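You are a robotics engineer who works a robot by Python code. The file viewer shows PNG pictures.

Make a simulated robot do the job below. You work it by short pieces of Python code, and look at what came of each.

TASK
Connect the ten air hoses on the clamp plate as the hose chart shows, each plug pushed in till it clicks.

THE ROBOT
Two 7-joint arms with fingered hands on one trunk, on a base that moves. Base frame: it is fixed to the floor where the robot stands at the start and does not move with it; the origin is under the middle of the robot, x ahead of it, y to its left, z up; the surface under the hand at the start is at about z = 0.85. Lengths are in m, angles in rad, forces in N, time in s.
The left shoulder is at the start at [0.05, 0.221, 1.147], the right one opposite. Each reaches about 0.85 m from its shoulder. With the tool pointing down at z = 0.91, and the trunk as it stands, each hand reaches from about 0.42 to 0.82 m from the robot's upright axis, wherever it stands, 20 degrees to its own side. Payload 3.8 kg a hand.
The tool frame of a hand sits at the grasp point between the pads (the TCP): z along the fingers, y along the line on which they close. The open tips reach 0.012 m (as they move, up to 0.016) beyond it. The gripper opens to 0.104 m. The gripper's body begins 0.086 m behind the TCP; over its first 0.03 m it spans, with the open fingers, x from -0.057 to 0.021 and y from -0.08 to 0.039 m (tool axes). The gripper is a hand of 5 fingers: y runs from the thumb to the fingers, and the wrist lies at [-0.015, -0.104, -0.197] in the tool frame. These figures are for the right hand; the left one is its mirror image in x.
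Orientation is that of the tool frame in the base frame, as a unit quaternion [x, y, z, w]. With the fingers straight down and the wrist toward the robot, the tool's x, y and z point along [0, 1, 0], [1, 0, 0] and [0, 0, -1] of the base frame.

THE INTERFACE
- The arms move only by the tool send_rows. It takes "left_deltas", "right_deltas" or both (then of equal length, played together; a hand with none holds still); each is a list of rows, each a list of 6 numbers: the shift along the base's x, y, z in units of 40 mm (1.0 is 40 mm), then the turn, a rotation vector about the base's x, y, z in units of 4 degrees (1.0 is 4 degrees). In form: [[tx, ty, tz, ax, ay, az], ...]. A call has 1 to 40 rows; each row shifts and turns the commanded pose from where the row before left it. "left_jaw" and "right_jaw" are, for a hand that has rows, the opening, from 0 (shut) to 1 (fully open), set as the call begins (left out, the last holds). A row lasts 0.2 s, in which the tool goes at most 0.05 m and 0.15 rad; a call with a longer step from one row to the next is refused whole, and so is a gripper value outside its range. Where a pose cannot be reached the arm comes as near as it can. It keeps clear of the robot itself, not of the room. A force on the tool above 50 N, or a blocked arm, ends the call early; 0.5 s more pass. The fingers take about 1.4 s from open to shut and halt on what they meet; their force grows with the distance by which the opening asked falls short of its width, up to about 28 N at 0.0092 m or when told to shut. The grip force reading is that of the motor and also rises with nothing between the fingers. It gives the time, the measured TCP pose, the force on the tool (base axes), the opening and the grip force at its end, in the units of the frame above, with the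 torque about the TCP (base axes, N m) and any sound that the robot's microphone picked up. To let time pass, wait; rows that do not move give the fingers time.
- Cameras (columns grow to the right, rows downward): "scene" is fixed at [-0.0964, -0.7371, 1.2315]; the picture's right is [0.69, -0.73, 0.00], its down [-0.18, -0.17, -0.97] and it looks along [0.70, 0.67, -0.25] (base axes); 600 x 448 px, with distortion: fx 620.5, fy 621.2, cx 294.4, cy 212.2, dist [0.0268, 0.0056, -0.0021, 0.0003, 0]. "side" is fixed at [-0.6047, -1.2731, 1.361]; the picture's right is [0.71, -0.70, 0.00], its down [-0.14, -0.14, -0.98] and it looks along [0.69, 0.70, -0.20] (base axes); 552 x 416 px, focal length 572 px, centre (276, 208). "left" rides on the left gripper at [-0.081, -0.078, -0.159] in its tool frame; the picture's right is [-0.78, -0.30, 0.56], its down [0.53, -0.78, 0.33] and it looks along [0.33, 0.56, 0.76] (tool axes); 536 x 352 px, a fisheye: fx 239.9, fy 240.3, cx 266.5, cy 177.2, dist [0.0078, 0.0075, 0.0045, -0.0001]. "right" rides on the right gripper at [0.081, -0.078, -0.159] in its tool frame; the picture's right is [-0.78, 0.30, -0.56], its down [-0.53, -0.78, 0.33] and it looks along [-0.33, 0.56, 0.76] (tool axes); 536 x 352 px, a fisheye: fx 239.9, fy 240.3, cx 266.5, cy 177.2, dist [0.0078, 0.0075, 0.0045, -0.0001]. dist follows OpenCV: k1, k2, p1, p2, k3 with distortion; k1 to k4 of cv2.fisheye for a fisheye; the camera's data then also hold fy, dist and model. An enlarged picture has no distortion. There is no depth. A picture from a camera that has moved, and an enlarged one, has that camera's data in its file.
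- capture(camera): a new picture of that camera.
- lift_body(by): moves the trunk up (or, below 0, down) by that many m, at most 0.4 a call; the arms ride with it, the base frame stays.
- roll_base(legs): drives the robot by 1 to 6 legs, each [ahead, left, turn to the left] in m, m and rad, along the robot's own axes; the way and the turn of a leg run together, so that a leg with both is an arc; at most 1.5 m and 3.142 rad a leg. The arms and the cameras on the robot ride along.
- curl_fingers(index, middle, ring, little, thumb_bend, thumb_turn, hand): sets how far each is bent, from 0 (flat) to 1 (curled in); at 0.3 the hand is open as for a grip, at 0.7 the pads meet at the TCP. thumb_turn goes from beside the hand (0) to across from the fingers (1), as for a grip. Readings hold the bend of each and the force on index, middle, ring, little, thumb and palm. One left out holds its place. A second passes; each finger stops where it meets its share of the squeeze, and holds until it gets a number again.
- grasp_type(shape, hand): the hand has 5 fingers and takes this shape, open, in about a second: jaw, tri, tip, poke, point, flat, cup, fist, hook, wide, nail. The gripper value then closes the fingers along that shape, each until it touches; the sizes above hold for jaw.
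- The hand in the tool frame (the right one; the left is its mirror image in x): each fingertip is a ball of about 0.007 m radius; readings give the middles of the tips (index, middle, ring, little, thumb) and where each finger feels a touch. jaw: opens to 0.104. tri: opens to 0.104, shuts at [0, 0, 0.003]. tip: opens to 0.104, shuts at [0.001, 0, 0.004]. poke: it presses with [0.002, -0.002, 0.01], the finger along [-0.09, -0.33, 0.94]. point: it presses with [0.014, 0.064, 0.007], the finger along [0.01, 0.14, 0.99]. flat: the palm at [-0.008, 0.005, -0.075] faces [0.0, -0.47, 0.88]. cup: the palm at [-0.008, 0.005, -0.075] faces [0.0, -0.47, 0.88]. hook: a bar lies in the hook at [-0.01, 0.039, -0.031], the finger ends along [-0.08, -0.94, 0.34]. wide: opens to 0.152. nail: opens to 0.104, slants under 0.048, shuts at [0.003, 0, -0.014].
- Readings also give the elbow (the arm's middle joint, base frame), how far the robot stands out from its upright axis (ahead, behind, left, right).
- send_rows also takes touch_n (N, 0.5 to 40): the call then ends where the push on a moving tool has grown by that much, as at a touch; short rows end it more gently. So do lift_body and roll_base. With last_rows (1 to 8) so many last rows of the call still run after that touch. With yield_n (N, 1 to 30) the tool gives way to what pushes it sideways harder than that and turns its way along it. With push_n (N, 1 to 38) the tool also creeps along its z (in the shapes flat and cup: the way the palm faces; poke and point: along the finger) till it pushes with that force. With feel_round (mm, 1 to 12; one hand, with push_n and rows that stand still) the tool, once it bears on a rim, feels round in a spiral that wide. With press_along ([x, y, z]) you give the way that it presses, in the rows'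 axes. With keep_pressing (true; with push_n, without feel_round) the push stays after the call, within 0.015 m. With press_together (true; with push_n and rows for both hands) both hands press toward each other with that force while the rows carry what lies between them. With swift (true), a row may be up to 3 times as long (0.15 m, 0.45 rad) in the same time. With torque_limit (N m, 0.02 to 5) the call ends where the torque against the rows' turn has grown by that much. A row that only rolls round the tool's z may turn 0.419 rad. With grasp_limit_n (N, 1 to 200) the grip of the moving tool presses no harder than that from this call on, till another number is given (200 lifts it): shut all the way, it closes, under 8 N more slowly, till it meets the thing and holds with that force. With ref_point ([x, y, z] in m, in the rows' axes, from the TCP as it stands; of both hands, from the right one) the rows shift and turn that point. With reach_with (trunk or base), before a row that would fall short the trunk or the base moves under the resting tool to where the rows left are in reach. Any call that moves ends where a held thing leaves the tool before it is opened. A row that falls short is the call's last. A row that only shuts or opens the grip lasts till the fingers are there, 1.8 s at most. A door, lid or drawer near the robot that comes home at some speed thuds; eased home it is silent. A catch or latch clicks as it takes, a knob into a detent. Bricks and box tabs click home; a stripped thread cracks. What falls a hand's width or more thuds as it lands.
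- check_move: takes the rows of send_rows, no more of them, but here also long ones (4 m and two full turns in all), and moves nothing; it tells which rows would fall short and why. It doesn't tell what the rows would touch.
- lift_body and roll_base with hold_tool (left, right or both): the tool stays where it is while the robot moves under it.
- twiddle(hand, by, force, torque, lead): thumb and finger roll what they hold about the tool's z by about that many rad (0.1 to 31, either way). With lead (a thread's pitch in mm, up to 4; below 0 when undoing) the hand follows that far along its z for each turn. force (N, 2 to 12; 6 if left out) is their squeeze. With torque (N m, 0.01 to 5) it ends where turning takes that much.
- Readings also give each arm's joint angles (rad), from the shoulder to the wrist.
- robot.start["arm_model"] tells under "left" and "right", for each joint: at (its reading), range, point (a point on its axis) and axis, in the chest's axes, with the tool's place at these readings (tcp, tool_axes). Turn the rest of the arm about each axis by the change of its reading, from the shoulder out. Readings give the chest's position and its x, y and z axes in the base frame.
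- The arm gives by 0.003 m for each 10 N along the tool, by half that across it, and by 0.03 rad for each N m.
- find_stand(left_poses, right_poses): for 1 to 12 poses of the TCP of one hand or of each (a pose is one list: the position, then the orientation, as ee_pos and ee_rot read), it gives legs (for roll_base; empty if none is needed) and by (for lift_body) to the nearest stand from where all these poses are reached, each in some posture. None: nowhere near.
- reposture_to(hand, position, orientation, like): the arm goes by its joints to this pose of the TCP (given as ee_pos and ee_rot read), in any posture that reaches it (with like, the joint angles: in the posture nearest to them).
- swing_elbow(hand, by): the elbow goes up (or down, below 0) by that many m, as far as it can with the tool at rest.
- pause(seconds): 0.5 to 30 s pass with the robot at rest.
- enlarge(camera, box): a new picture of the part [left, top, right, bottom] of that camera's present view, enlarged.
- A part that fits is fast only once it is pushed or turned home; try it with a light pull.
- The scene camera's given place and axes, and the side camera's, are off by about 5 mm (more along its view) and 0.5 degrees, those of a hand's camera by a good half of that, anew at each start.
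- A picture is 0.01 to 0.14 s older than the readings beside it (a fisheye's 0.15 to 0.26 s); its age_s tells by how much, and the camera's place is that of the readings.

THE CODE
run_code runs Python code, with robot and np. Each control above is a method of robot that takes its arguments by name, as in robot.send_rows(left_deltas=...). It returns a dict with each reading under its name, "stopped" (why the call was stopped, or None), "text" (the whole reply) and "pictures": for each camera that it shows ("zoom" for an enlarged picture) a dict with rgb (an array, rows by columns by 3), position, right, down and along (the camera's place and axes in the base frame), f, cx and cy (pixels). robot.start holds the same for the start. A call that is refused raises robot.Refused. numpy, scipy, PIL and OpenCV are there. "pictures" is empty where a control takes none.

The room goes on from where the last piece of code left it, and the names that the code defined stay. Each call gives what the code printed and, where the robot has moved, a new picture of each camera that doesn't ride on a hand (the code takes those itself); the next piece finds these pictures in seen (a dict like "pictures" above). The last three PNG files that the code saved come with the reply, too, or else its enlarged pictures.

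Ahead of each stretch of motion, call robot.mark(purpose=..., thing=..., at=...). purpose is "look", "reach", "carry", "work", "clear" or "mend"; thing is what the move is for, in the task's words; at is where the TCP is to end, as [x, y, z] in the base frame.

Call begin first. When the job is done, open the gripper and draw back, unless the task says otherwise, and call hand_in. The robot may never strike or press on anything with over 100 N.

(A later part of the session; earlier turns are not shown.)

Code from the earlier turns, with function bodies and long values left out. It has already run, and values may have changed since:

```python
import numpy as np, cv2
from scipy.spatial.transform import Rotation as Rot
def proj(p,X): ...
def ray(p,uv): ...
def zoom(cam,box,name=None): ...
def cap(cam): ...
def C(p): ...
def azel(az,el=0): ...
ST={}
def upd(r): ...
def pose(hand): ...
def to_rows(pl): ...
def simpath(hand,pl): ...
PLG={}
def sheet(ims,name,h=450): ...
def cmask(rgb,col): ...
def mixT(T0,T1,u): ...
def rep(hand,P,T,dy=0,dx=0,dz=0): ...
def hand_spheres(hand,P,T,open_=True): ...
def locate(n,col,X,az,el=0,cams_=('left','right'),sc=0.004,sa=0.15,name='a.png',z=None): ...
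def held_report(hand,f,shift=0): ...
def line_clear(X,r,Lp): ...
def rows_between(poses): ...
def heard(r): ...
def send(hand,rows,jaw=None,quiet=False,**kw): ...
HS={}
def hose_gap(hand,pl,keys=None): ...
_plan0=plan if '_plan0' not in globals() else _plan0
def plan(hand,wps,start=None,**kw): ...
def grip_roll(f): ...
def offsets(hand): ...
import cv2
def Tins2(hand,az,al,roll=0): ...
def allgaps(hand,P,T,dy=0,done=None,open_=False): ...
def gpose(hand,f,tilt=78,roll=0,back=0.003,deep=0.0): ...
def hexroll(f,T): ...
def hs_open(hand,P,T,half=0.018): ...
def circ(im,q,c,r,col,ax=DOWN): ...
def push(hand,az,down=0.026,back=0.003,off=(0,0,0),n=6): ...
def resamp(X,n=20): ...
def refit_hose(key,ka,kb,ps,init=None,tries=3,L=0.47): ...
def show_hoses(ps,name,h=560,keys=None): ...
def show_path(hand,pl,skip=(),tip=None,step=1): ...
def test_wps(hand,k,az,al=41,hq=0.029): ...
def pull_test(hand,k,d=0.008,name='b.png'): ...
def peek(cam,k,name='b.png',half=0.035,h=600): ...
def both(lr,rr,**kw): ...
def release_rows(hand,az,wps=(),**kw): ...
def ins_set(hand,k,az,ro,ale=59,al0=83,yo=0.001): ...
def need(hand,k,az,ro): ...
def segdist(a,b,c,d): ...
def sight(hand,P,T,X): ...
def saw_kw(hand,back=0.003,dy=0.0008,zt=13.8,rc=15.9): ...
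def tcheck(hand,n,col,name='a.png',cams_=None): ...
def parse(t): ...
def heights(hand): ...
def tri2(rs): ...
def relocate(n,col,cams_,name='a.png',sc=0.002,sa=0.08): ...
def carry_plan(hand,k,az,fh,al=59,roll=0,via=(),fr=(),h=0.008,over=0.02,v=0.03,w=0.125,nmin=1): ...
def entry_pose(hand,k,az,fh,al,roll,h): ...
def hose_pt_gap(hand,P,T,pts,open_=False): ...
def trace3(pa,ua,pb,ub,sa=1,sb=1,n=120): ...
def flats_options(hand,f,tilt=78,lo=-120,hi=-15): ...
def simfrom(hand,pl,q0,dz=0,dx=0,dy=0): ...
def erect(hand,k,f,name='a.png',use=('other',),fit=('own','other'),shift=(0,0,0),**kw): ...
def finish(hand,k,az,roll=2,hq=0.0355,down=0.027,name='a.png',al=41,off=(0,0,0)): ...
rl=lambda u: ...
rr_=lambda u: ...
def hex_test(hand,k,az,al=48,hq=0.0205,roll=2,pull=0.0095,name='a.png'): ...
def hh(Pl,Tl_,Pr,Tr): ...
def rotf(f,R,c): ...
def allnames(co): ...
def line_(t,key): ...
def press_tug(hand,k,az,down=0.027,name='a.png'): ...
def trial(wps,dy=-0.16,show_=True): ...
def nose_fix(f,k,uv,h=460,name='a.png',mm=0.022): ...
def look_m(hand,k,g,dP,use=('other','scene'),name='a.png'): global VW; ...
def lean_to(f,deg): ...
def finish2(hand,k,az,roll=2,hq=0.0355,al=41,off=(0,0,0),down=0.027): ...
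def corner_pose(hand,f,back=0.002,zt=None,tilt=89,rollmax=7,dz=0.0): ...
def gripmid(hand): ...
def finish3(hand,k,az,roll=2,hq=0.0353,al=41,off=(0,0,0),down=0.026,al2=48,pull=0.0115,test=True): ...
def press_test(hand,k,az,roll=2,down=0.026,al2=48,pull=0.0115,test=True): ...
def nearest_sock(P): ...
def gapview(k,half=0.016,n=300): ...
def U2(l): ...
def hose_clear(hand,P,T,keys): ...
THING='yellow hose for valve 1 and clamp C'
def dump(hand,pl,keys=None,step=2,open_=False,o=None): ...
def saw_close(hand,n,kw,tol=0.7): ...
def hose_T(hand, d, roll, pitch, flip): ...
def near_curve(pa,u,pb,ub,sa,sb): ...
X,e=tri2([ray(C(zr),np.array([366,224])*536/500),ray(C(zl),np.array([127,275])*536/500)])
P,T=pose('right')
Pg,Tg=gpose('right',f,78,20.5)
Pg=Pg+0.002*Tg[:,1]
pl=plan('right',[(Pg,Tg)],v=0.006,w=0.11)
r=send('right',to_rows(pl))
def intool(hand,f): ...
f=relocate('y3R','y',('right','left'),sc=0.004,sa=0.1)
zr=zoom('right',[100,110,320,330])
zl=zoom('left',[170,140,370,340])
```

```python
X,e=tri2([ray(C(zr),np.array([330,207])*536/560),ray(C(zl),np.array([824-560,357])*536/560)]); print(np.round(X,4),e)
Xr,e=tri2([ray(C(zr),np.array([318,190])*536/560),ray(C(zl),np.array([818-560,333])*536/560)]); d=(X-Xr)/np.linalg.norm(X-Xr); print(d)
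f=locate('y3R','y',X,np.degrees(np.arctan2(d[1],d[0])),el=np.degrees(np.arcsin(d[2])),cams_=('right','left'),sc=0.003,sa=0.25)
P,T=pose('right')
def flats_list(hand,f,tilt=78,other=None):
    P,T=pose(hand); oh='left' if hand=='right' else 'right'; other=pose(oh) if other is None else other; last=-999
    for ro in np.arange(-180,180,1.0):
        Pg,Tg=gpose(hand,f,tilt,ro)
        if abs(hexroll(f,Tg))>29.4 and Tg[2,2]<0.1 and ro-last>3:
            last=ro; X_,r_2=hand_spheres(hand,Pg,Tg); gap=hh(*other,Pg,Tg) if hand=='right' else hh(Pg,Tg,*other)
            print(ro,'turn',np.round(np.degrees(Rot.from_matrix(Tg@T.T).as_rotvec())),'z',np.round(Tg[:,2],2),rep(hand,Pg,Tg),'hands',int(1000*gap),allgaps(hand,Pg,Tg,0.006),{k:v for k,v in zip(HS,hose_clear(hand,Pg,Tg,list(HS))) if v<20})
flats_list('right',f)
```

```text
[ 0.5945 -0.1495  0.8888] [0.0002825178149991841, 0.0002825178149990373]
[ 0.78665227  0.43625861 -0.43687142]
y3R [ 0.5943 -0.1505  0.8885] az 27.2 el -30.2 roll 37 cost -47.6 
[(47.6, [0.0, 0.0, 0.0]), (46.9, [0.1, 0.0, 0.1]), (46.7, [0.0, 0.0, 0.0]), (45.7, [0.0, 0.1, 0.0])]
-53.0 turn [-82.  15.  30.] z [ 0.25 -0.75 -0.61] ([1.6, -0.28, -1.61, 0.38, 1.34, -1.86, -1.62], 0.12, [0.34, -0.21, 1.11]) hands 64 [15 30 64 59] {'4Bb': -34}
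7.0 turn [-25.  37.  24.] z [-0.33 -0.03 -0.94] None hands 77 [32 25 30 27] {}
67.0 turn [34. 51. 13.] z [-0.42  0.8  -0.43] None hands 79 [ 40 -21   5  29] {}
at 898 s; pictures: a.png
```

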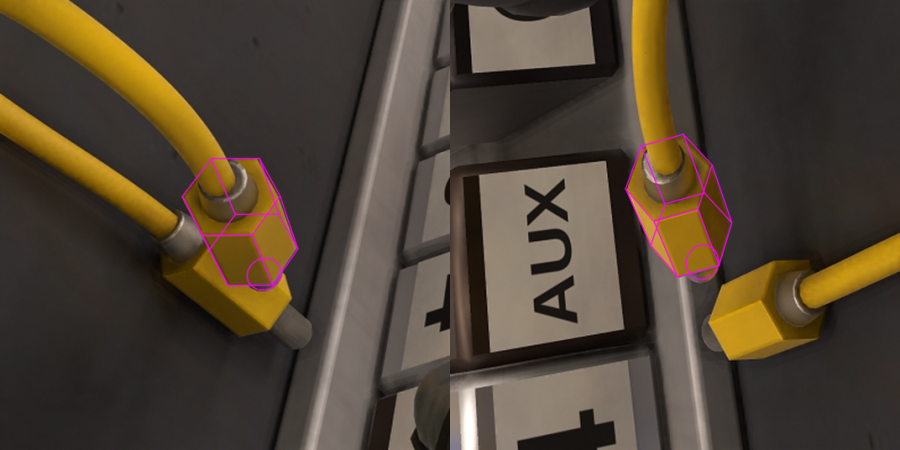

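```python
PLh,TLh=pose('left'); ctl=TLh.T@(f['c']-PLh); f_now=dict(f)
for yaw,pit in[(-50,0),(-70,0),(-70,15),(-90,15),(-90,30)]:
    Rm=Rot.from_rotvec(np.radians([0,0,yaw])).as_matrix()@Rot.from_rotvec(np.radians(pit)*azel(27+90)).as_matrix()
    for Pn in[(0.50,-0.12,1.0)]:
        Tn=Rm@TLh; Pn=np.array(Pn); g=rotf(f_now,Rm,Pn+Tn@ctl); print('--',yaw,pit,np.round(g['c'],3),np.round(g['ax'],2),rep('left',Pn,Tn),hose_clear('left',Pn,Tn,['4Bb','2Ab']))
        flats_list('right',g,other=(Pn,Tn))
```

```text
-- -50 0 [ 0.601 -0.154  0.965] [ 0.8  -0.33 -0.5 ] ([1.16, 0.5, -0.79, 1.72, 1.71, -1.4, -1.38], 0.61, [0.31, 0.24, 1.02]) [77, 92]
-53.0 turn [-67.  47. -11.] z [-0.41 -0.68 -0.61] None hands 64 [65 51 28 16] {'4Bb': 0}
7.0 turn [ -7.  44. -24.] z [-0.24  0.23 -0.94] ([1.31, 0.49, -0.88, 1.23, 1.68, -1.37, -0.45], 0.64, [0.33, -0.44, 1.06]) hands 77 [74 77 74 67] {}
67.0 turn [ 54.  32. -32.] z [ 0.34  0.83 -0.43] ([0.4, 0.36, -0.2, 1.73, 1.77, -0.65, -0.76], 0.76, [0.17, -0.42, 0.89]) hands 79 [82 73 89 86] {}
-- -70 0 [ 0.583 -0.187  0.965] [ 0.63 -0.59 -0.5 ] ([1.39, 0.48, -1.05, 1.46, 2.05, -1.51, -1.78], 0.5, [0.33, 0.23, 1.07]) [58, 60]
-53.0 turn [-59.  59. -27.] z [-0.62 -0.49 -0.61] None hands 64 [68 56 55 46] {}
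7.0 turn [  1.  45. -43.] z [-0.15  0.3  -0.94] ([1.15, 0.72, -0.81, 1.61, 1.5, -1.2, -0.02], 0.81, [0.28, -0.5, 1.04]) hands 77 [ 85  88 106  99] {}
67.0 turn [ 60.  23. -50.] z [ 0.6   0.67 -0.43] ([0.12, -0.01, 0.03, 2.03, 1.16, -0.64, -0.56], 0.39, [0.1, -0.32, 0.85]) hands 79 [ 95  73 119 118] {}
-- -70 15 [ 0.574 -0.178  0.939] [ 0.52 -0.48 -0.71] ([1.51, 0.34, -1.15, 1.23, 2.11, -1.67, -1.66], 0.33, [0.35, 0.2, 1.1]) [57, 76]
-53.0 turn [-53.  70. -16.] z [-0.73 -0.39 -0.56] None hands 64 [56 24 37 35] {}
7.0 turn [  6.  59. -39.] z [-0.32  0.46 -0.83] ([1.05, 0.66, -0.73, 1.47, 1.66, -1.22, -0.07], 0.79, [0.28, -0.48, 1.01]) hands 77 [72 61 90 83] {}
67.0 turn [ 64.  37. -55.] z [ 0.52  0.75 -0.42] ([0.64, 1.02, -0.97, 2.03, 2.11, 0.39, -0.44], 0.49, [0.17, -0.56, 1.0]) hands 79 [ 85  56 120 122] {}
-- -90 15 [ 0.549 -0.2    0.939] [ 0.32 -0.63 -0.71] ([1.61, 0.16, -1.25, 0.94, 2.17, -1.93, -1.99], 0.07, [0.36, 0.14, 1.12]) [60, 67]
-53.0 turn [-40.  79. -32.] z [-0.82 -0.12 -0.56] ([1.6, 0.07, -1.28, 0.31, 1.81, -1.95, -0.4], 0.06, [0.36, -0.31, 1.12]) hands 64 [64 37 81 72] {}
7.0 turn [ 17.  59. -57.] z [-0.14  0.54 -0.83] ([0.86, 0.89, -0.67, 1.86, 1.41, -0.99, 0.42], 0.65, [0.22, -0.53, 1.01]) hands 77 [ 80  83 102  99] {}
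67.0 turn [ 72.  26. -72.] z [ 0.74  0.52 -0.42] ([0.21, 0.78, -0.64, 2.22, 2.29, 0.7, -1.01], 0.3, [0.11, -0.51, 0.93]) hands 79 [ 90  56 150 153] {}
-- -90 30 [ 0.541 -0.183  0.917] [ 0.23 -0.44 -0.87] ([1.89, -0.08, -2.0, 0.58, -0.39, 2.01, 1.03], 0.0, [0.36, 0.07, 1.18]) [70, 94]
-112.0 turn [-86.  86.  18.] z [-0.61 -0.79  0.  ] None hands 63 [ 35 -16 -40 -32] {'4Bb': -33, '3Db': -12, '3Dy': -15, '4By': -32}
-52.0 turn [-31.  87. -21.] z [-0.88  0.02 -0.48] None hands 65 [48 25 46 31] {}
8.0 turn [ 25.  72. -52.] z [-0.22  0.72 -0.66] ([0.7, 0.83, -0.59, 1.79, 1.6, -0.89, 0.32], 0.73, [0.2, -0.52, 0.98]) hands 77 [ 57  57 102 106] {}
68.0 turn [ 80.  40. -75.] z [ 0.71  0.61 -0.36] ([0.14, 0.68, -0.62, 2.19, 2.31, 0.7, -0.88], 0.32, [0.1, -0.49, 0.91]) hands 79 [ 63  40 150 155] {}
at 898 s; pictures: none, as the robot has not moved
```

```python
Rm=Rot.from_rotvec(np.radians([0,0,-58])).as_matrix(); Tn=Rm@TLh; Pn=np.array([0.495,-0.125,0.995]); g=rotf(f_now,Rm,Pn+Tn@ctl)
Pg,Tg=gpose('right',g,78,7); Ppre=Pg-0.045*Tg[:,2]; P,T=pose('right')
pll=_plan0('left',[(Pn,Tn)],v=0.015,w=0.08,nmin=15); plr=_plan0('right',[(np.array([0.608,-0.185,0.99]),mixT(T,Tg,0.3)),(Ppre,Tg)],v=0.02,w=0.11,nmin=12)
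A1=list(pll[0]); B1=list(plr[0]); n=max(len(A1),len(B1)); A1+=[A1[-1]]*(n-len(A1)); B1+=[B1[-1]]*(n-len(B1))
def plug_hand_gap(hand,P,T,c,ax):
    X_,r_2=hand_spheres(hand,P,T); return line_clear(X_,r_2,np.array([c-0.02*ax,c+0.028*ax]))-0.005
atl=TLh.T@f_now['ax']
print([int(1000*hh(*a,*b)) for a,b in zip(A1,B1)],[int(1000*plug_hand_gap('right',*b,a[0]+a[1]@ctl,a[1]@atl)) for a,b in zip(A1,B1)],max(x[1] for x in simpath('left',pll)),max(x[1] for x in simpath('right',plr)),min(hose_gap('right',plr)),min(hose_gap('left',pll)))
robot.mark(purpose='mend',thing=THING,at=list(map(float,Pg)))
r=both(to_rows(pll),to_rows(plr)); print(r['stopped'])
PLG['y3R']=g; D1=cap('side'); sheet([cap('left'),cap('right')],'b.png',460)
f=relocate('y3R','y',('right','left'),sc=0.01,sa=0.15); flats_list('right',f)
```

```text
[30, 39, 51, 62, 65, 66, 67, 68, 70, 72, 75, 80, 83, 85, 86] [38, 45, 54, 60, 60, 57, 54, 51, 48, 45, 42, 38, 35, 32, 32] 0.00010615881921658604 9.110690099423346e-05 88 70
t=901.9 ee_pos=[0.4968, -0.125, 0.9945] wrist_force=[-0.5, -0.3, -0.3] finger forces=[0.0, 0.1, 0.0, 0.1, 0.0, 0.0] tips [[-9.5, 1.6, 3.9], [5.5, 3.7, 4.1], [-1.0, -9.9, 4.4]] ['stops so far: 1, the hardest at 55 N']
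t=901.9 ee_pos=[0.5975, -0.1843, 1.0073] wrist_force=[-0.1, 0.0, 0.0] finger forces=[0.1, 0.0, 0.0, 0.2, 0.1, 0.0] tips [[7.8, 21.8, 4.5], [-9.1, 21.8, 3.9], [-0.1, -23.0, 3.0]] ['stops so far: 1, the hardest at 55 N']
None
y3R [ 0.591  -0.1727  0.9602] az -31.1 el -30.0 roll 26 cost -75.8 
[(75.8, [0.0, 0.0, 0.0]), (75.4, [0.0, -0.1, 0.1]), (74.9, [0.0, 0.1, 0.0]), (72.1, [0.1, -0.2, 0.1])]
-64.0 turn [-53.  31.  36.] z [-0.48 -0.74 -0.48] None hands 51 [64 39 24 16] {'4Bb': 8}
-4.0 turn [-9.  5.  5.] z [-0.3   0.1  -0.95] ([1.39, 0.52, -1.0, 1.24, 1.67, -1.42, -0.33], 0.59, [0.33, -0.44, 1.08]) hands 74 [75 73 81 74] {}
56.0 turn [ 36. -22. -25.] z [ 0.34  0.74 -0.58] ([0.43, 0.63, -0.34, 1.85, 1.61, -0.5, -0.44], 0.66, [0.17, -0.48, 0.92]) hands 77 [ 84  84 104  99] {}
at 902 s; pictures: scene, side, b.png, a.png
```

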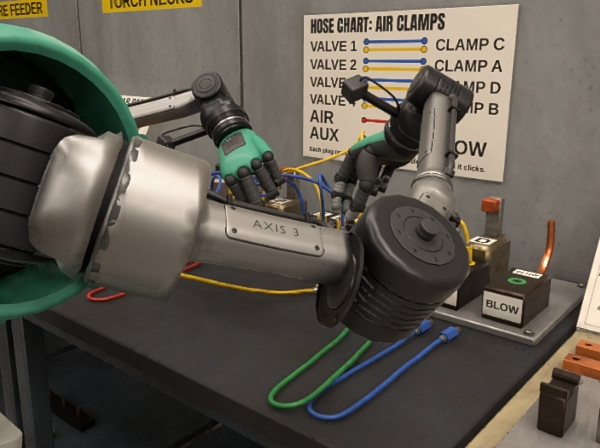

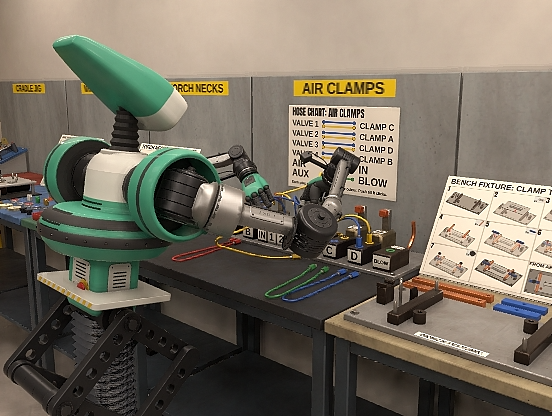

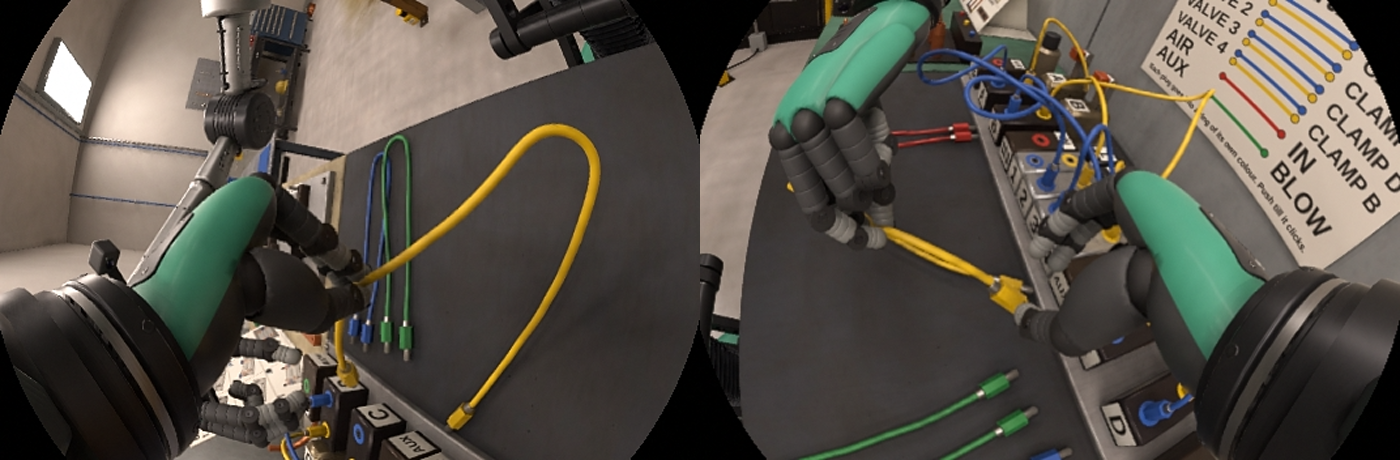

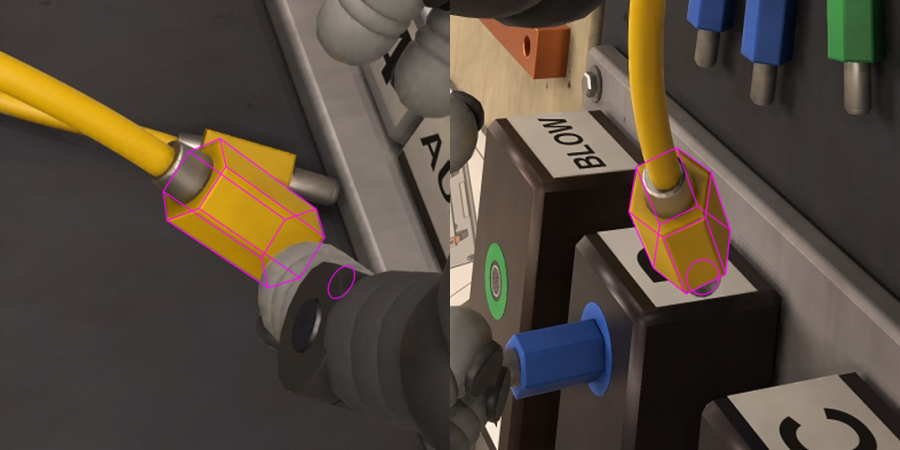

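```python
def air_in(hand,n,col,roll,jaw=0.22,tilt=78,pre=0.022):
    oh='left' if hand=='right' else 'right'; Pg,Tg=gpose(hand,PLG[n],tilt,roll)
    robot.mark(purpose='reach',thing=THING,at=list(map(float,Pg)))
    r=send(hand,to_rows(plan(hand,[(Pg-pre*Tg[:,2],Tg),(Pg,Tg,0.01)],v=0.018,w=0.1)),jaw=jaw); print(r.get(hand+'_touch'))
    _=cap('side'); f=relocate(n,col,(hand,oh),sc=0.002,sa=0.06); return f,intool(hand,f)
def air_close(hand,n,col,c,zt=0.0036,xt=0.0022,turn=None,cams=None):
    oh='left' if hand=='right' else 'right'; P,T=pose(hand); s=1 if hand=='left' else -1; d=T@(c-np.array([s*xt,-0.0005,zt]))
    T2=T if turn is None else turn
    if np.linalg.norm(d)>0.0012 or turn is not None: send(hand,rows_between([(P,T),(P+d,T2)]))
    r=send(hand,[[0]*6]*2,jaw=0.0,grasp_limit_n=19); print(r.get(hand+'_touch'),offsets(hand) if r.get(hand+'_touch') else None)
    _=cap('side'); f=relocate(n,col,cams or (hand,oh),sc=0.002,sa=0.06); held_report(hand,f); print('roll',round(grip_roll(f),1)); return f
f,c=air_in('right','y3R','y',-4)
```

```text
t=904.1 ee_pos=[0.591, -0.1721, 0.9637] wrist_force=[-0.2, 0.4, -0.8] finger forces=[0.0, 0.0, 0.1, 0.0, 0.1, 0.0] tips [[8.0, 19.1, 4.5], [-9.1, 18.5, 4.4], [-0.4, -19.6, 2.9]] ['stops so far: 1, the hardest at 55 N']
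None
y3R [ 0.5912 -0.1731  0.9593] az -31.4 el -30.5 roll 28 cost -65.4 
[(65.4, [0.0, 0.0, 0.0]), (64.7, [0.0, -0.0, 0.0]), (64.7, [0.0, -0.0, 0.0]), (59.6, [0.2, 0.1, -0.0])]
in tool [-2.  -0.4  4. ] tilt 77.5 side -0.4 hexroll -27.6
at 904 s; pictures: scene, side, a.png
```

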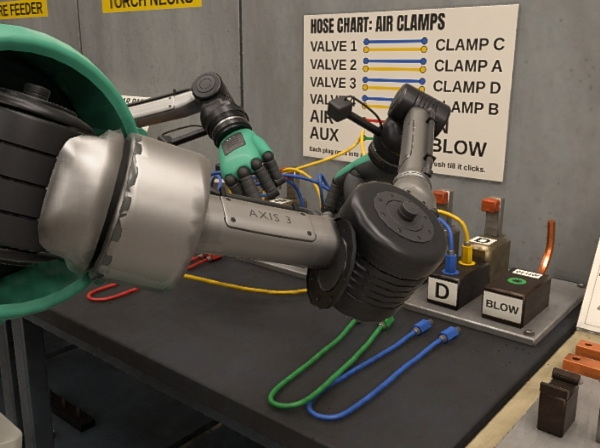

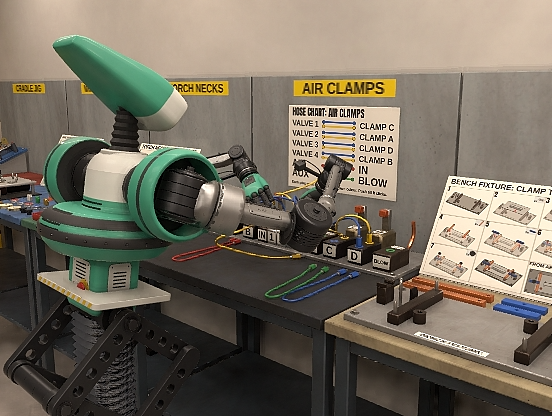

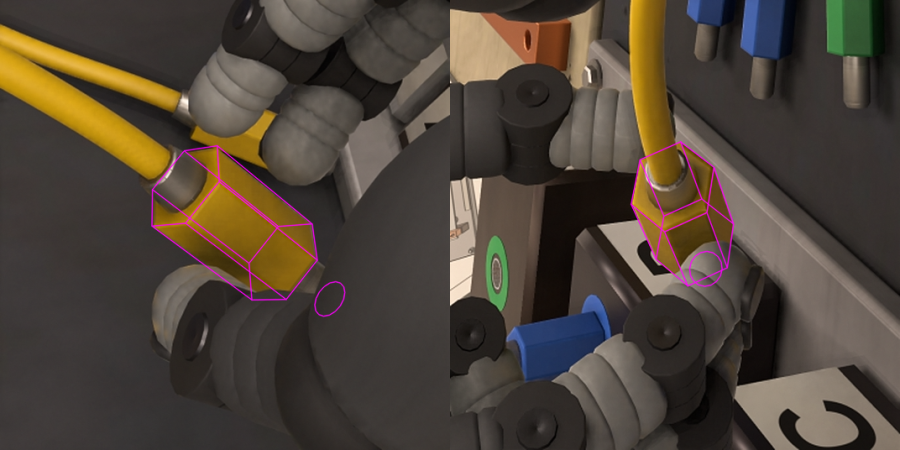

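```python
fhR=air_close('right','y3R','y',c)
D1=cap('side'); S1=cap('scene'); f2=locate('y3L','y',[0.625,-0.135,0.858],-25,cams_=('left','right'),sc=0.008,sa=0.2,name='c.png')
```

```text
t=905.8 ee_pos=[0.5909, -0.172, 0.9641] wrist_force=[1.0, 0.0, -0.3] finger forces=[9.5, 7.8, 0.0, 0.1, 17.2, 0.0] tips [[8.8, 10.5, 3.9], [-8.4, 11.3, 3.9], [0.0, -12.7, 2.1]] ['stops so far: 1, the hardest at 55 N']
[[0.0086, 0.0066, 0.0031], [-0.0091, 0.0074, 0.0028], None, None, [-0.0006, -0.0079, 0.002]] [-0.8, -1.1, -0.1]
y3R [ 0.5915 -0.1722  0.9601] az -30.0 el -31.6 roll 23 cost -36.0 
[(36.0, [0.0, 0.0, 0.0]), (35.8, [0.1, 0.0, 0.0]), (35.8, [0.1, 0.0, 0.0]), (35.1, [0.0, 0.1, 0.0])]
held: centre [-1.9  0.4  3.6] tilt 76.5 side 0.9 alts [(36.0, [0.0, 0.0, 0.0]), (35.8, [0.1, 0.0, 0.0]), (35.8, [0.1, 0.0, 0.0]), (35.1, [0.0, 0.1, 0.0])]
roll 26.5
y3L [ 0.6334 -0.1356  0.8403] az -17.3 el 9.3 roll 13 cost 28.8 
[(-28.8, [0.0, 0.0, 0.0]), (-29.2, [0.0, -0.1, -0.0]), (-29.8, [0.0, 0.1, -0.0]), (-31.1, [-0.4, -3.2, -5.8])]
at 906 s; pictures: scene, side, a.png, c.png
```

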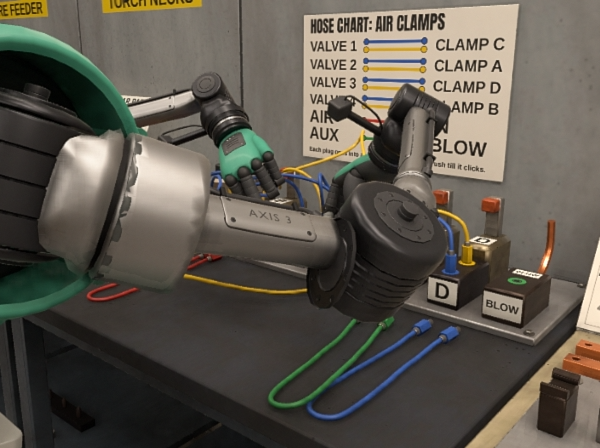

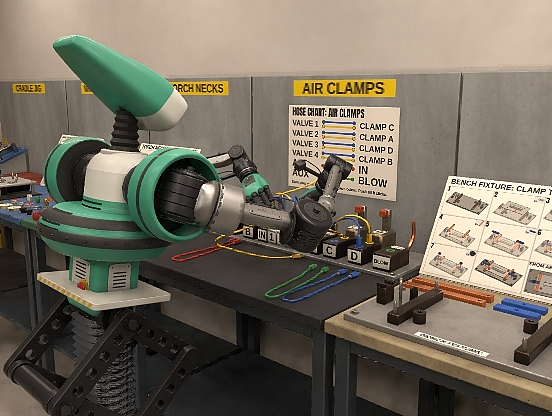

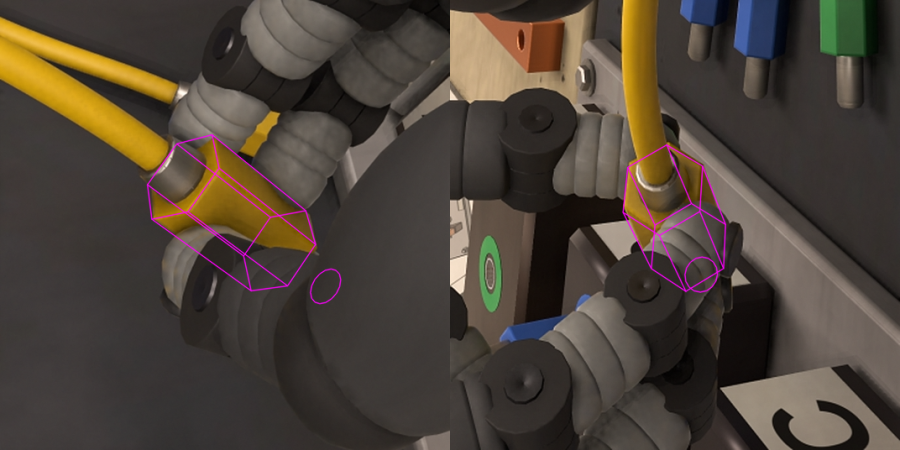

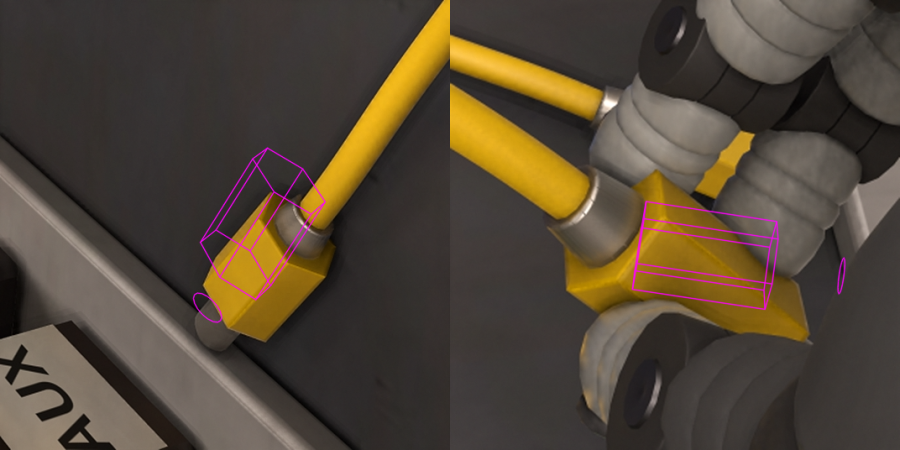

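```python
fhR['ct']=np.array([-0.002,-0.0003,0.0034])
P,T=pose('left'); PRh,TRh=pose('right'); TwL=Tins2('left',-62,62,0)
pll=plan('left',[(P-0.05*T[:,2],T),(np.array([0.485,-0.02,1.10]),Tins2('left',-170,-8,0)),(np.array([0.495,0.07,1.13]),Tins2('left',-105,18,0)),(np.array([0.52,0.10,1.13]),TwL)],v=0.032,w=0.14); dump('left',pll,step=3)
TwR=Tins2('right',80,55,0)
plr=_plan0('right',[(np.array([0.575,-0.20,1.07]),Tins2('right',120,25,0)),(np.array([0.56,-0.24,1.19]),TwR)],v=0.016,w=0.09); print(); dump('right',plr,step=3); print(len(pll[0]),len(plr[0]))
```

```text
[ 0.494 -0.121  1.002] [140 141 183 180] {} [ 1.45  0.62 -1.17  1.65  2.07 -1.25 -1.6 ] [0.32 0.27 1.09] 
[ 0.484 -0.089  1.049] [187 188 211 204] {} [ 1.54  0.73 -1.14  1.76  2.08 -1.24 -1.34] [0.3  0.3  1.12] 
[ 0.484 -0.056  1.073] [212 212 226 218] {} [ 1.66  0.83 -1.19  1.86  1.98 -1.2  -0.88] [0.29 0.32 1.15] 
[ 0.485 -0.023  1.097] [235 237 234 223] {} [ 1.79  0.88 -1.24  1.88  1.88 -1.26 -0.43] [0.28 0.33 1.17] 
[0.488 0.008 1.109] [246 248 236 225] {} [ 1.83  0.99 -1.25  1.93  1.83 -1.24 -0.07] [0.25 0.35 1.18] 
[0.491 0.038 1.119] [248 259 244 231] {} [ 1.87  1.1  -1.27  1.97  1.77 -1.23  0.31] [0.22 0.37 1.18] 
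[0.495 0.067 1.129] [251 266 243 230] {} [ 1.9   1.19 -1.28  2.01  1.7  -1.24  0.69] [0.2  0.38 1.18] 
[0.504 0.081 1.13 ] [246 259 234 221] {} [ 1.84  1.37 -1.28  2.13  1.63 -1.02  1.01] [0.15 0.4  1.16] 
[0.514 0.092 1.13 ] [240 248 226 212] {} [ 1.77  1.53 -1.32  2.27  1.41 -0.77  1.47] [0.11 0.41 1.16] 
[0.52 0.1  1.13] [236 241 220 207] {} [ 1.73  1.6  -1.36  2.36  1.12 -0.67  1.92] [0.09 0.41 1.15] 

[ 0.59  -0.173  0.968] [77 76 83 76] {} [ 1.31  0.48 -0.85  1.25  1.55 -1.5  -0.31] [ 0.33 -0.43  1.06] 
[ 0.584 -0.184  1.009] [110 116 117 108] {} [ 1.3   0.58 -0.79  1.42  1.53 -1.45 -0.04] [ 0.32 -0.46  1.06] 
[ 0.577 -0.196  1.053] [149 160 154 141] {} [ 1.3   0.67 -0.74  1.57  1.5  -1.42  0.26] [ 0.3  -0.49  1.07] 
[ 0.572 -0.208  1.093] [186 198 181 166] {} [ 1.28  0.76 -0.66  1.69  1.49 -1.36  0.52] [ 0.29 -0.51  1.07] 
[ 0.568 -0.22   1.129] [221 229 208 193] {} [ 1.23  0.85 -0.58  1.81  1.47 -1.28  0.8 ] [ 0.27 -0.53  1.07] 
[ 0.563 -0.232  1.166] [256 260 238 223] {} [ 1.19  0.94 -0.51  1.92  1.42 -1.21  1.1 ] [ 0.25 -0.55  1.08] 
[ 0.56 -0.24  1.19] [280 281 259 244] {} [ 1.18  0.98 -0.47  1.98  1.37 -1.19  1.32] [ 0.24 -0.56  1.08] 
28 19
at 906 s; pictures: none, as the robot has not moved
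```

```python
lr=[[0]*6]*2+to_rows(pll); rr=[[0]*6]*11+to_rows(plr)
robot.mark(purpose='carry',thing=THING,at=list(map(float,plr[0][-1][0])))
r=both(lr,rr,left_jaw=0.3); print(r['stopped'],heard(r),r.get('right_touch'))
S1=cap('scene'); D1=cap('side'); fl=cap('left'); fr_=cap('right'); sheet([fl,fr_],'b.png',460)
sheet([zoom('side',[200,100,360,290])],'a.png',600)
```

```text
t=912.9 ee_pos=[0.5178, 0.1008, 1.1299] wrist_force=[-0.1, 0.2, 0.4] finger forces=[0.0, 0.0, 0.1, 0.0, 0.1, 0.1] tips [[-8.0, 23.5, 3.5], [8.5, 22.9, 4.6], [-0.4, -23.7, 3.1]] ['stops so far: 1, the hardest at 55 N']
t=912.9 ee_pos=[0.56, -0.2395, 1.1907] wrist_force=[0.2, -1.0, -0.4] finger forces=[9.1, 7.9, 0.0, 0.0, 16.9, 0.1] tips [[6.7, 11.1, 3.2], [-8.3, 11.5, 3.4], [-1.0, -12.8, 2.2]] ['stops so far: 1, the hardest at 55 N']
None [] [[0.0073, 0.0073, 0.0044], [-0.0093, 0.0067, 0.0031], None, None, [-0.0015, -0.0077, 0.0023]]
at 913 s; pictures: scene, side, b.png, a.png
```

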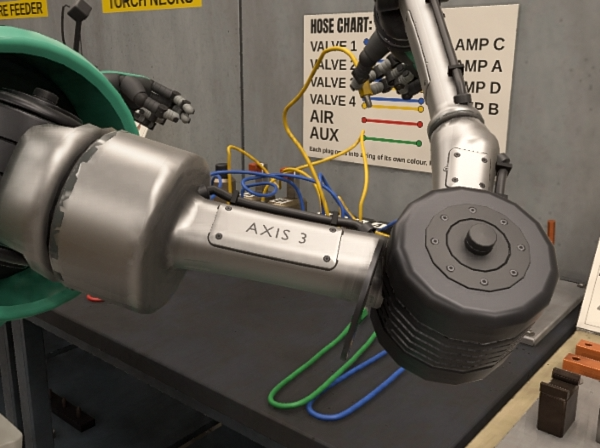

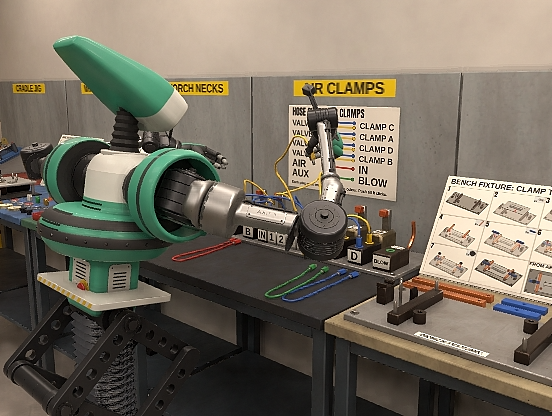

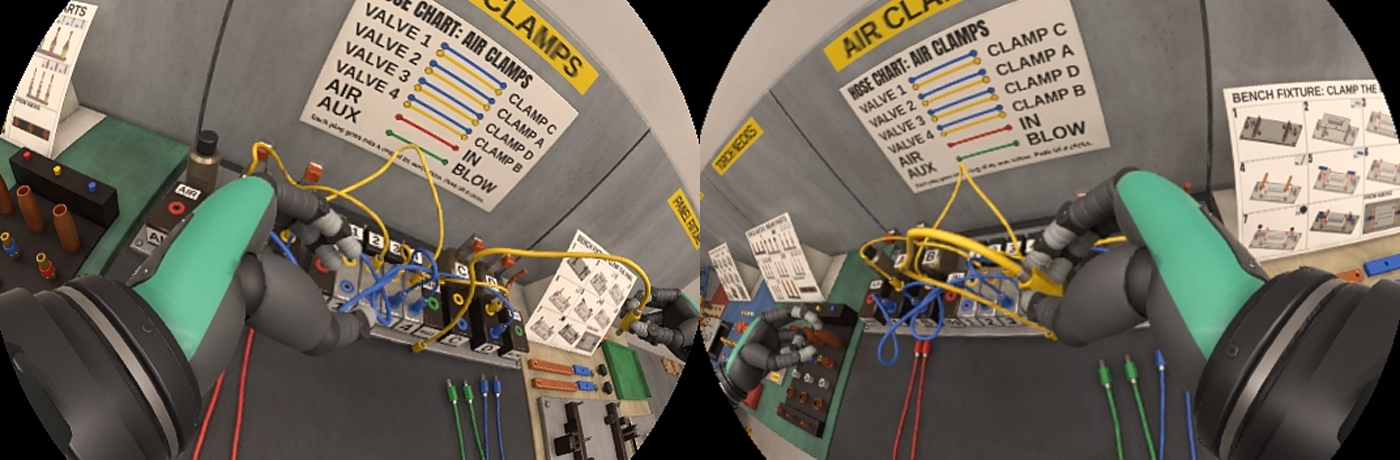

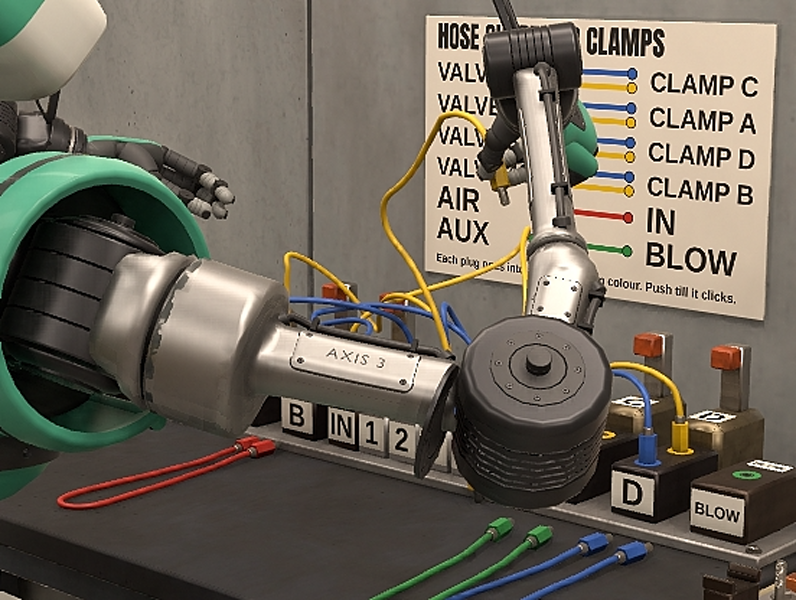

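```python
zl=zoom('left',[290,235,350,295]); zr=zoom('right',[235,215,295,275]); sheet([zl,zr],'b.png',500)
X,e=tri2([ray(C(fl),np.array([421,346])*352/460),ray(C(fr_),np.array([1052-700,336])*352/460)]); print(np.round(X,4),e)
f2=locate('y3L','y',X,-30,el=-55,cams_=('left',),sc=0.004,sa=0.3,name='c.png')
```

```text
[ 0.6417 -0.1383  0.8813] [0.0016799672663744595, 0.001679967266374278]
y3L [ 0.645  -0.1362  0.8787] az -49.6 el -80.5 roll 67 cost -40.0 
[(40.0, [0.0, 0.0, 0.0]), (39.8, [-0.4, 0.4, 0.6]), (39.8, [-0.2, 0.3, 0.4]), (39.7, [-0.3, 0.4, 0.6])]
at 913 s; pictures: b.png, c.png
```

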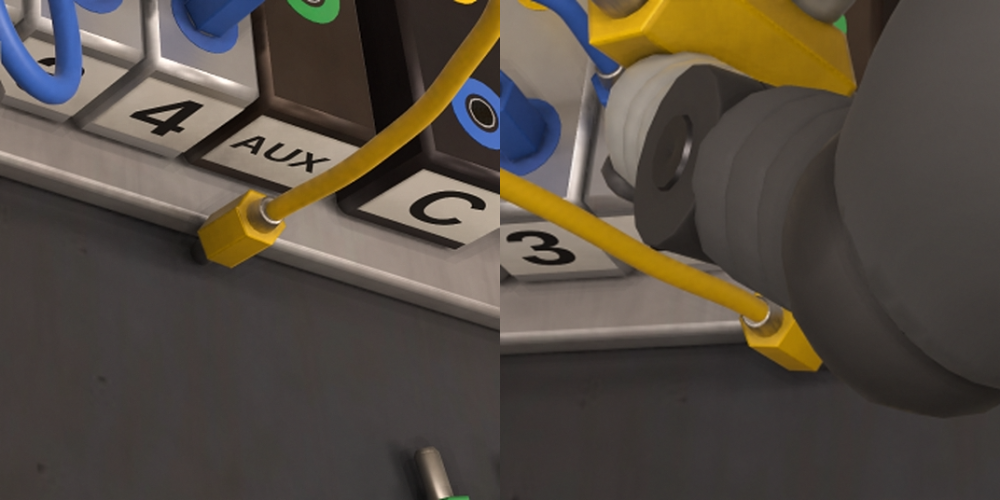

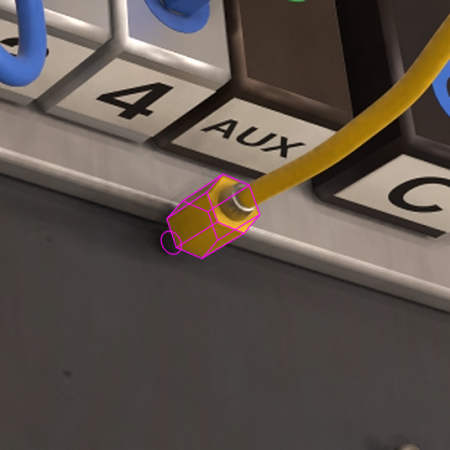

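```python
P,T=pose('right'); dR=np.array([-0.055,-0.055,0.10]); n=22; u=np.arange(1,n+1)/n; sm=lambda u:np.clip(u,0,1)**3*(10-15*np.clip(u,0,1)+6*np.clip(u,0,1)**2)
pts=[P+np.r_[dR[:2]*sm((x-0.15)/0.85),dR[2]*sm(x)] for x in u]; rr=rows_between([(P,T)]+[(p_,T) for p_ in pts])
g=dict(f2); g['c']=f2['c']+dR; Tpre=Tins2('left',-52,76,0); Ppre=g['c']-0.075*Tpre[:,2]+[0,0,0.005]
pll=_plan0('left',[(np.array([0.50,-0.02,1.105]),mixT(pose('left')[1],Tpre,0.4)),(np.array([0.515,-0.10,1.03]),Tpre),(Ppre,Tpre)],v=0.03,w=0.1,nmin=22); dump('left',pll,step=3,open_=True); print(rep('right',pts[-1],T),[int(1000*hh(*a,b,T)) for a,b in zip(pll[0],pts)][::3])
```

```text
[0.517 0.097 1.129] [236 241 221 208] {} [ 1.67  1.6  -1.3   2.37  1.11 -0.67  1.94] [0.09 0.42 1.15] 
[0.512 0.059 1.121] [235 240 224 212] {} [ 1.66  1.52 -1.32  2.45  0.86 -0.74  2.21] [0.11 0.41 1.15] 
[0.505 0.017 1.113] [233 230 227 215] {} [ 1.62  1.39 -1.34  2.51  0.63 -0.87  2.44] [0.15 0.4  1.14] 
[ 0.501 -0.023  1.101] [227 216 218 206] {} [ 1.67  1.22 -1.45  2.51  0.45 -1.01  2.63] [0.2  0.39 1.14] ERR 0.004
[ 0.507 -0.055  1.072] [203 185 195 186] {} [ 1.59  1.06 -1.54  2.5   0.17 -1.15  2.82] [0.24 0.36 1.12] 
[ 0.512 -0.086  1.043] [176 153 176 169] {} [ 1.49  0.89 -1.6   2.42 -0.04 -1.27  2.94] [0.27 0.33 1.1 ] 
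[ 0.529 -0.116  1.017] [150 126 152 147] {} [ 1.43  0.75 -1.64  2.29 -0.14 -1.3   3.  ] [0.29 0.3  1.08] 
[ 0.545 -0.134  1.002] [131 111 131 126] {} [ 1.4   0.67 -1.63  2.19 -0.17 -1.28  3.  ] [0.3  0.28 1.07] 
([1.51, 1.16, -0.52, 1.91, 1.67, -1.33, 1.29], 0.61, [0.21, -0.58, 1.14]) [314, 280, 251, 239, 255, 279, 272, 261]
at 913 s; pictures: none, as the robot has not moved
```

```python
dR=np.array([-0.05,-0.06,0.10]); pts=[P+np.r_[dR[:2]*sm((x-0.15)/0.85),dR[2]*sm(x)] for x in u]; rr=rows_between([(P,T)]+[(p_,T) for p_ in pts])
g['c']=f2['c']+dR; Tpre=Tins2('left',-66,72,0); Ppre=g['c']-0.07*Tpre[:,2]+[0,0,0.005]
pll=_plan0('left',[(np.array([0.52,-0.02,1.115]),mixT(pose('left')[1],Tpre,0.3)),(np.array([0.545,-0.11,1.06]),mixT(pose('left')[1],Tpre,0.8)),(Ppre,Tpre)],v=0.03,w=0.1,nmin=22); dump('left',pll,step=3,open_=True)
assert min(hose_gap('left',pll))>8 and max(x[1] for x in simpath('left',pll))<0.003
robot.mark(purpose='reach',thing=THING,at=list(map(float,g['c'])))
r=both(to_rows(pll),rr); print(r['stopped'],heard(r),r.get('right_touch'))
S1=cap('scene'); D1=cap('side'); fl=cap('left'); fr_=cap('right'); sheet([fl,fr_],'b.png',460)
```

```text
[0.518 0.097 1.129] [236 241 221 208] {} [ 1.68  1.6  -1.3   2.37  1.12 -0.67  1.93] [0.09 0.42 1.15] 
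[0.519 0.057 1.124] [234 237 222 209] {} [ 1.66  1.49 -1.31  2.4   0.94 -0.73  2.12] [0.12 0.41 1.15] 
[0.519 0.013 1.119] [230 234 221 208] {} [ 1.65  1.35 -1.33  2.42  0.77 -0.82  2.29] [0.16 0.4  1.15] 
[ 0.523 -0.029  1.109] [221 225 207 194] {} [ 1.61  1.2  -1.34  2.41  0.62 -0.9   2.43] [0.2  0.38 1.14] 
[ 0.533 -0.066  1.087] [197 201 185 173] {} [ 1.54  1.06 -1.38  2.36  0.43 -0.92  2.53] [0.24 0.36 1.12] 
[ 0.543 -0.102  1.064] [173 177 162 151] {} [ 1.47  0.92 -1.41  2.28  0.27 -0.94  2.62] [0.26 0.34 1.1 ] 
[ 0.557 -0.124  1.03 ] [138 144 130 121] {} [ 1.38  0.83 -1.44  2.19  0.11 -0.9   2.68] [0.28 0.32 1.08] 
[ 0.568 -0.135  1.005] [112 118 108 101] {} [ 1.32  0.78 -1.46  2.11  0.01 -0.86  2.72] [0.28 0.31 1.06] 
t=917.7 ee_pos=[0.5682, -0.1372, 1.0043] wrist_force=[-0.7, 0.0, 0.2] finger forces=[0.0, 0.1, 0.0, 0.0, 0.0, 0.0] tips [[-8.0, 23.5, 3.5], [8.5, 22.9, 4.6], [-0.4, -23.7, 3.1]] ['stops so far: 1, the hardest at 55 N']
t=917.7 ee_pos=[0.5107, -0.299, 1.2904] wrist_force=[0.1, 0.0, -0.8] finger forces=[7.5, 9.9, 0.1, 0.1, 17.4, 0.0] tips [[9.2, 9.9, 4.7], [-7.3, 11.1, 3.1], [-1.0, -12.8, 2.2]] ['stops so far: 1, the hardest at 55 N']
None [] [[0.0088, 0.0059, 0.004], [-0.0077, 0.0072, 0.003], None, None, [-0.0016, -0.0082, 0.0022]]
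at 918 s; pictures: scene, side, b.png
```

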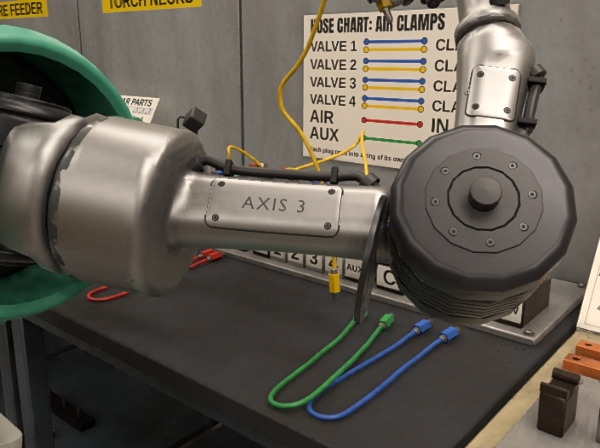

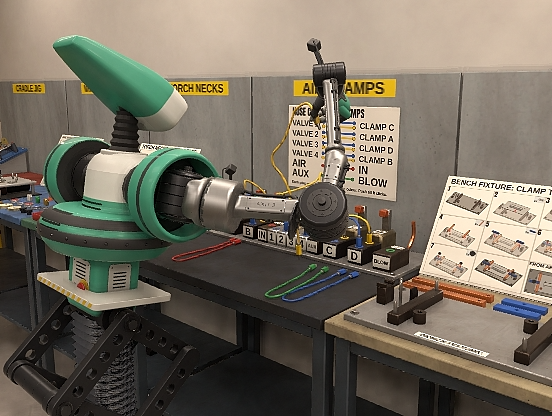

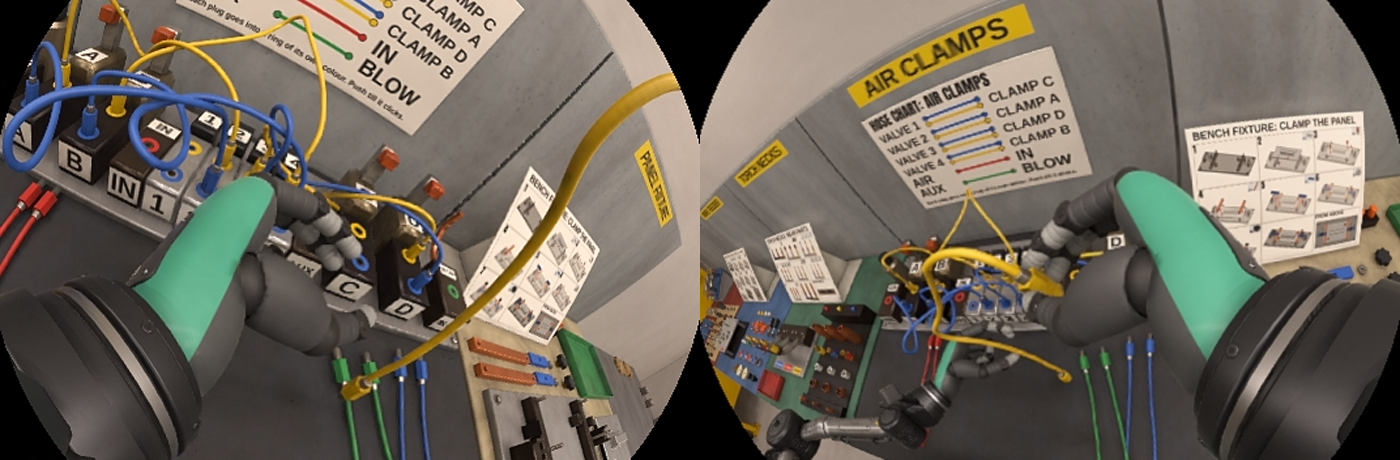

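```python
def blob_near(p,col,u,rad=25):
    m=cmask(p['rgb'],col); dt=cv2.distanceTransform(m.astype(np.uint8),cv2.DIST_L2,3); yy,xx=np.mgrid[:m.shape[0],:m.shape[1]]; dt=dt*(np.hypot(xx-u[0],yy-u[1])<rad); w=dt>0.8*dt.max(); return np.array([xx[w].mean(),yy[w].mean()])
def track(col,X,cams,n=4,dt=0.5):
    out=[]
    for i in range(n):
        if i: upd(robot.pause(seconds=dt))
        ps=[C(cap(c_)) for c_ in cams]; X,e=tri2([ray(p,blob_near(p,col,proj(p,X),18)) for p in ps]); out.append(X); print(ST['t'],np.round(X,4),np.round(e,4))
    return np.array(out)
X,e=tri2([ray(C(fl),np.array([355,388])*352/460),ray(C(S1),np.array([334,283]))]); print(X,e)
tr=track('y',X,('left','scene'))
```

```text
[ 0.54368587 -0.20623089  0.91153345] [0.0017223984930892298, 0.0017223984930891697]
917.7 [ 0.5499 -0.2101  0.9092] [0. 0.]
918.8 [ 0.5502 -0.2112  0.9077] [0.0005 0.0005]
919.5 [ 0.5521 -0.2128  0.9074] [0.0009 0.0009]
920.2 [ 0.5579 -0.2173  0.9068] [0.001 0.001]
at 920 s; pictures: scene, side
```

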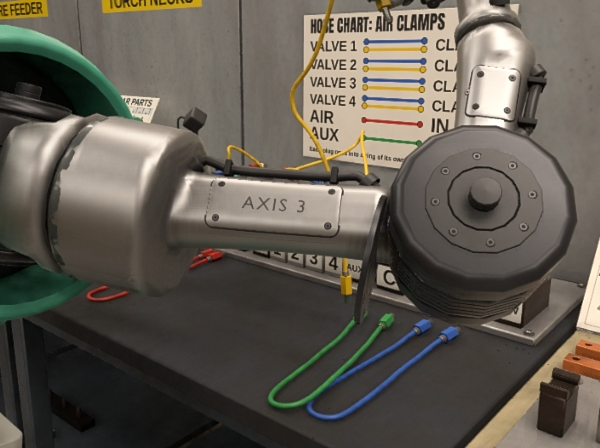

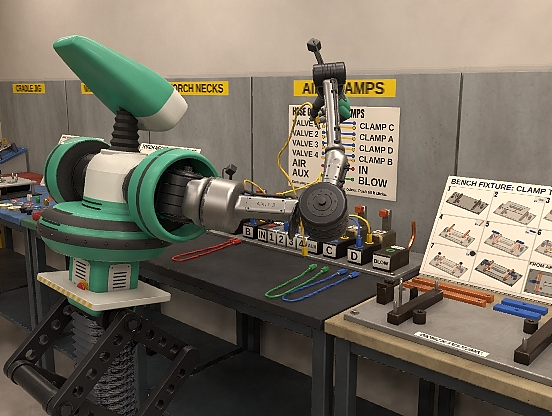

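```python
tr=track('y',tr[-1],('left','scene'),n=5,dt=0.5)
S1=cap('scene'); f2=locate('y3L','y',tr[-1],-60,el=-82,cams_=('left','right','scene'),sc=0.004,sa=0.2); flats_list('left',f2)
print(ST['right_touch'],ST['right_finger forces'])
```

```text
920.2 [ 0.5557 -0.2173  0.9054] [0.0003 0.0003]
922.0 [ 0.5542 -0.2162  0.9052] [0.0002 0.0002]
922.5 [ 0.5535 -0.2162  0.9057] [0.0001 0.0001]
923.0 [ 0.5535 -0.2162  0.906 ] [0.0001 0.0001]
923.5 [ 0.5535 -0.2162  0.906 ] [0.0001 0.0001]
y3L [ 0.5544 -0.2155  0.9087] az -99.7 el -84.9 roll 53 cost -88.9 
[(88.9, [0.0, 0.0, 0.0]), (88.7, [0.0, 0.0, -0.0]), (88.3, [-0.0, 0.0, -0.0]), (88.3, [0.0, 0.0, -0.0])]
-164.0 turn [-11.  -2. -17.] z [ 0.11 -0.99 -0.12] ([0.63, 0.43, -0.93, 1.74, 0.23, -0.25, 1.92], 0.78, [0.21, 0.22, 0.91]) hands 327 [ 45  14 103 110] {}
-104.0 turn [-9. -2. 43.] z [ 0.89 -0.41 -0.19] ([0.38, -0.2, -0.97, 1.58, -1.18, -1.31, 2.72], 0.21, [0.15, 0.04, 0.88]) hands 257 [ 44  17 144 150] {}
-44.0 turn [ -5.  -2. 103.] z [ 0.78  0.56 -0.27] None hands 200 [ 45  23 143 151] {}
16.0 turn [  2.  -1. 162.] z [-0.11  0.95 -0.29] None hands 244 [46  0 41 45] {}
76.0 turn [  -9.    0. -137.] z [-0.9   0.37 -0.23] None hands 319 [ 47 -40  31  40] {'3Db': -20, '3Dy': -5}
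136.0 turn [-11.  -1. -77.] z [-0.79 -0.6  -0.14] None hands 349 [ 31 -26 -16  -1] {'4Bb': -5, '3Db': 12, '2Ab': -2}
[[0.0095, 0.0058, 0.0042], [-0.0074, 0.0076, 0.0029], None, None, [0.0011, -0.0076, 0.0015]] [9.0, 8.3, 0.0, 0.1, 17.6, 0.1]
at 924 s; pictures: scene, side, a.png
```

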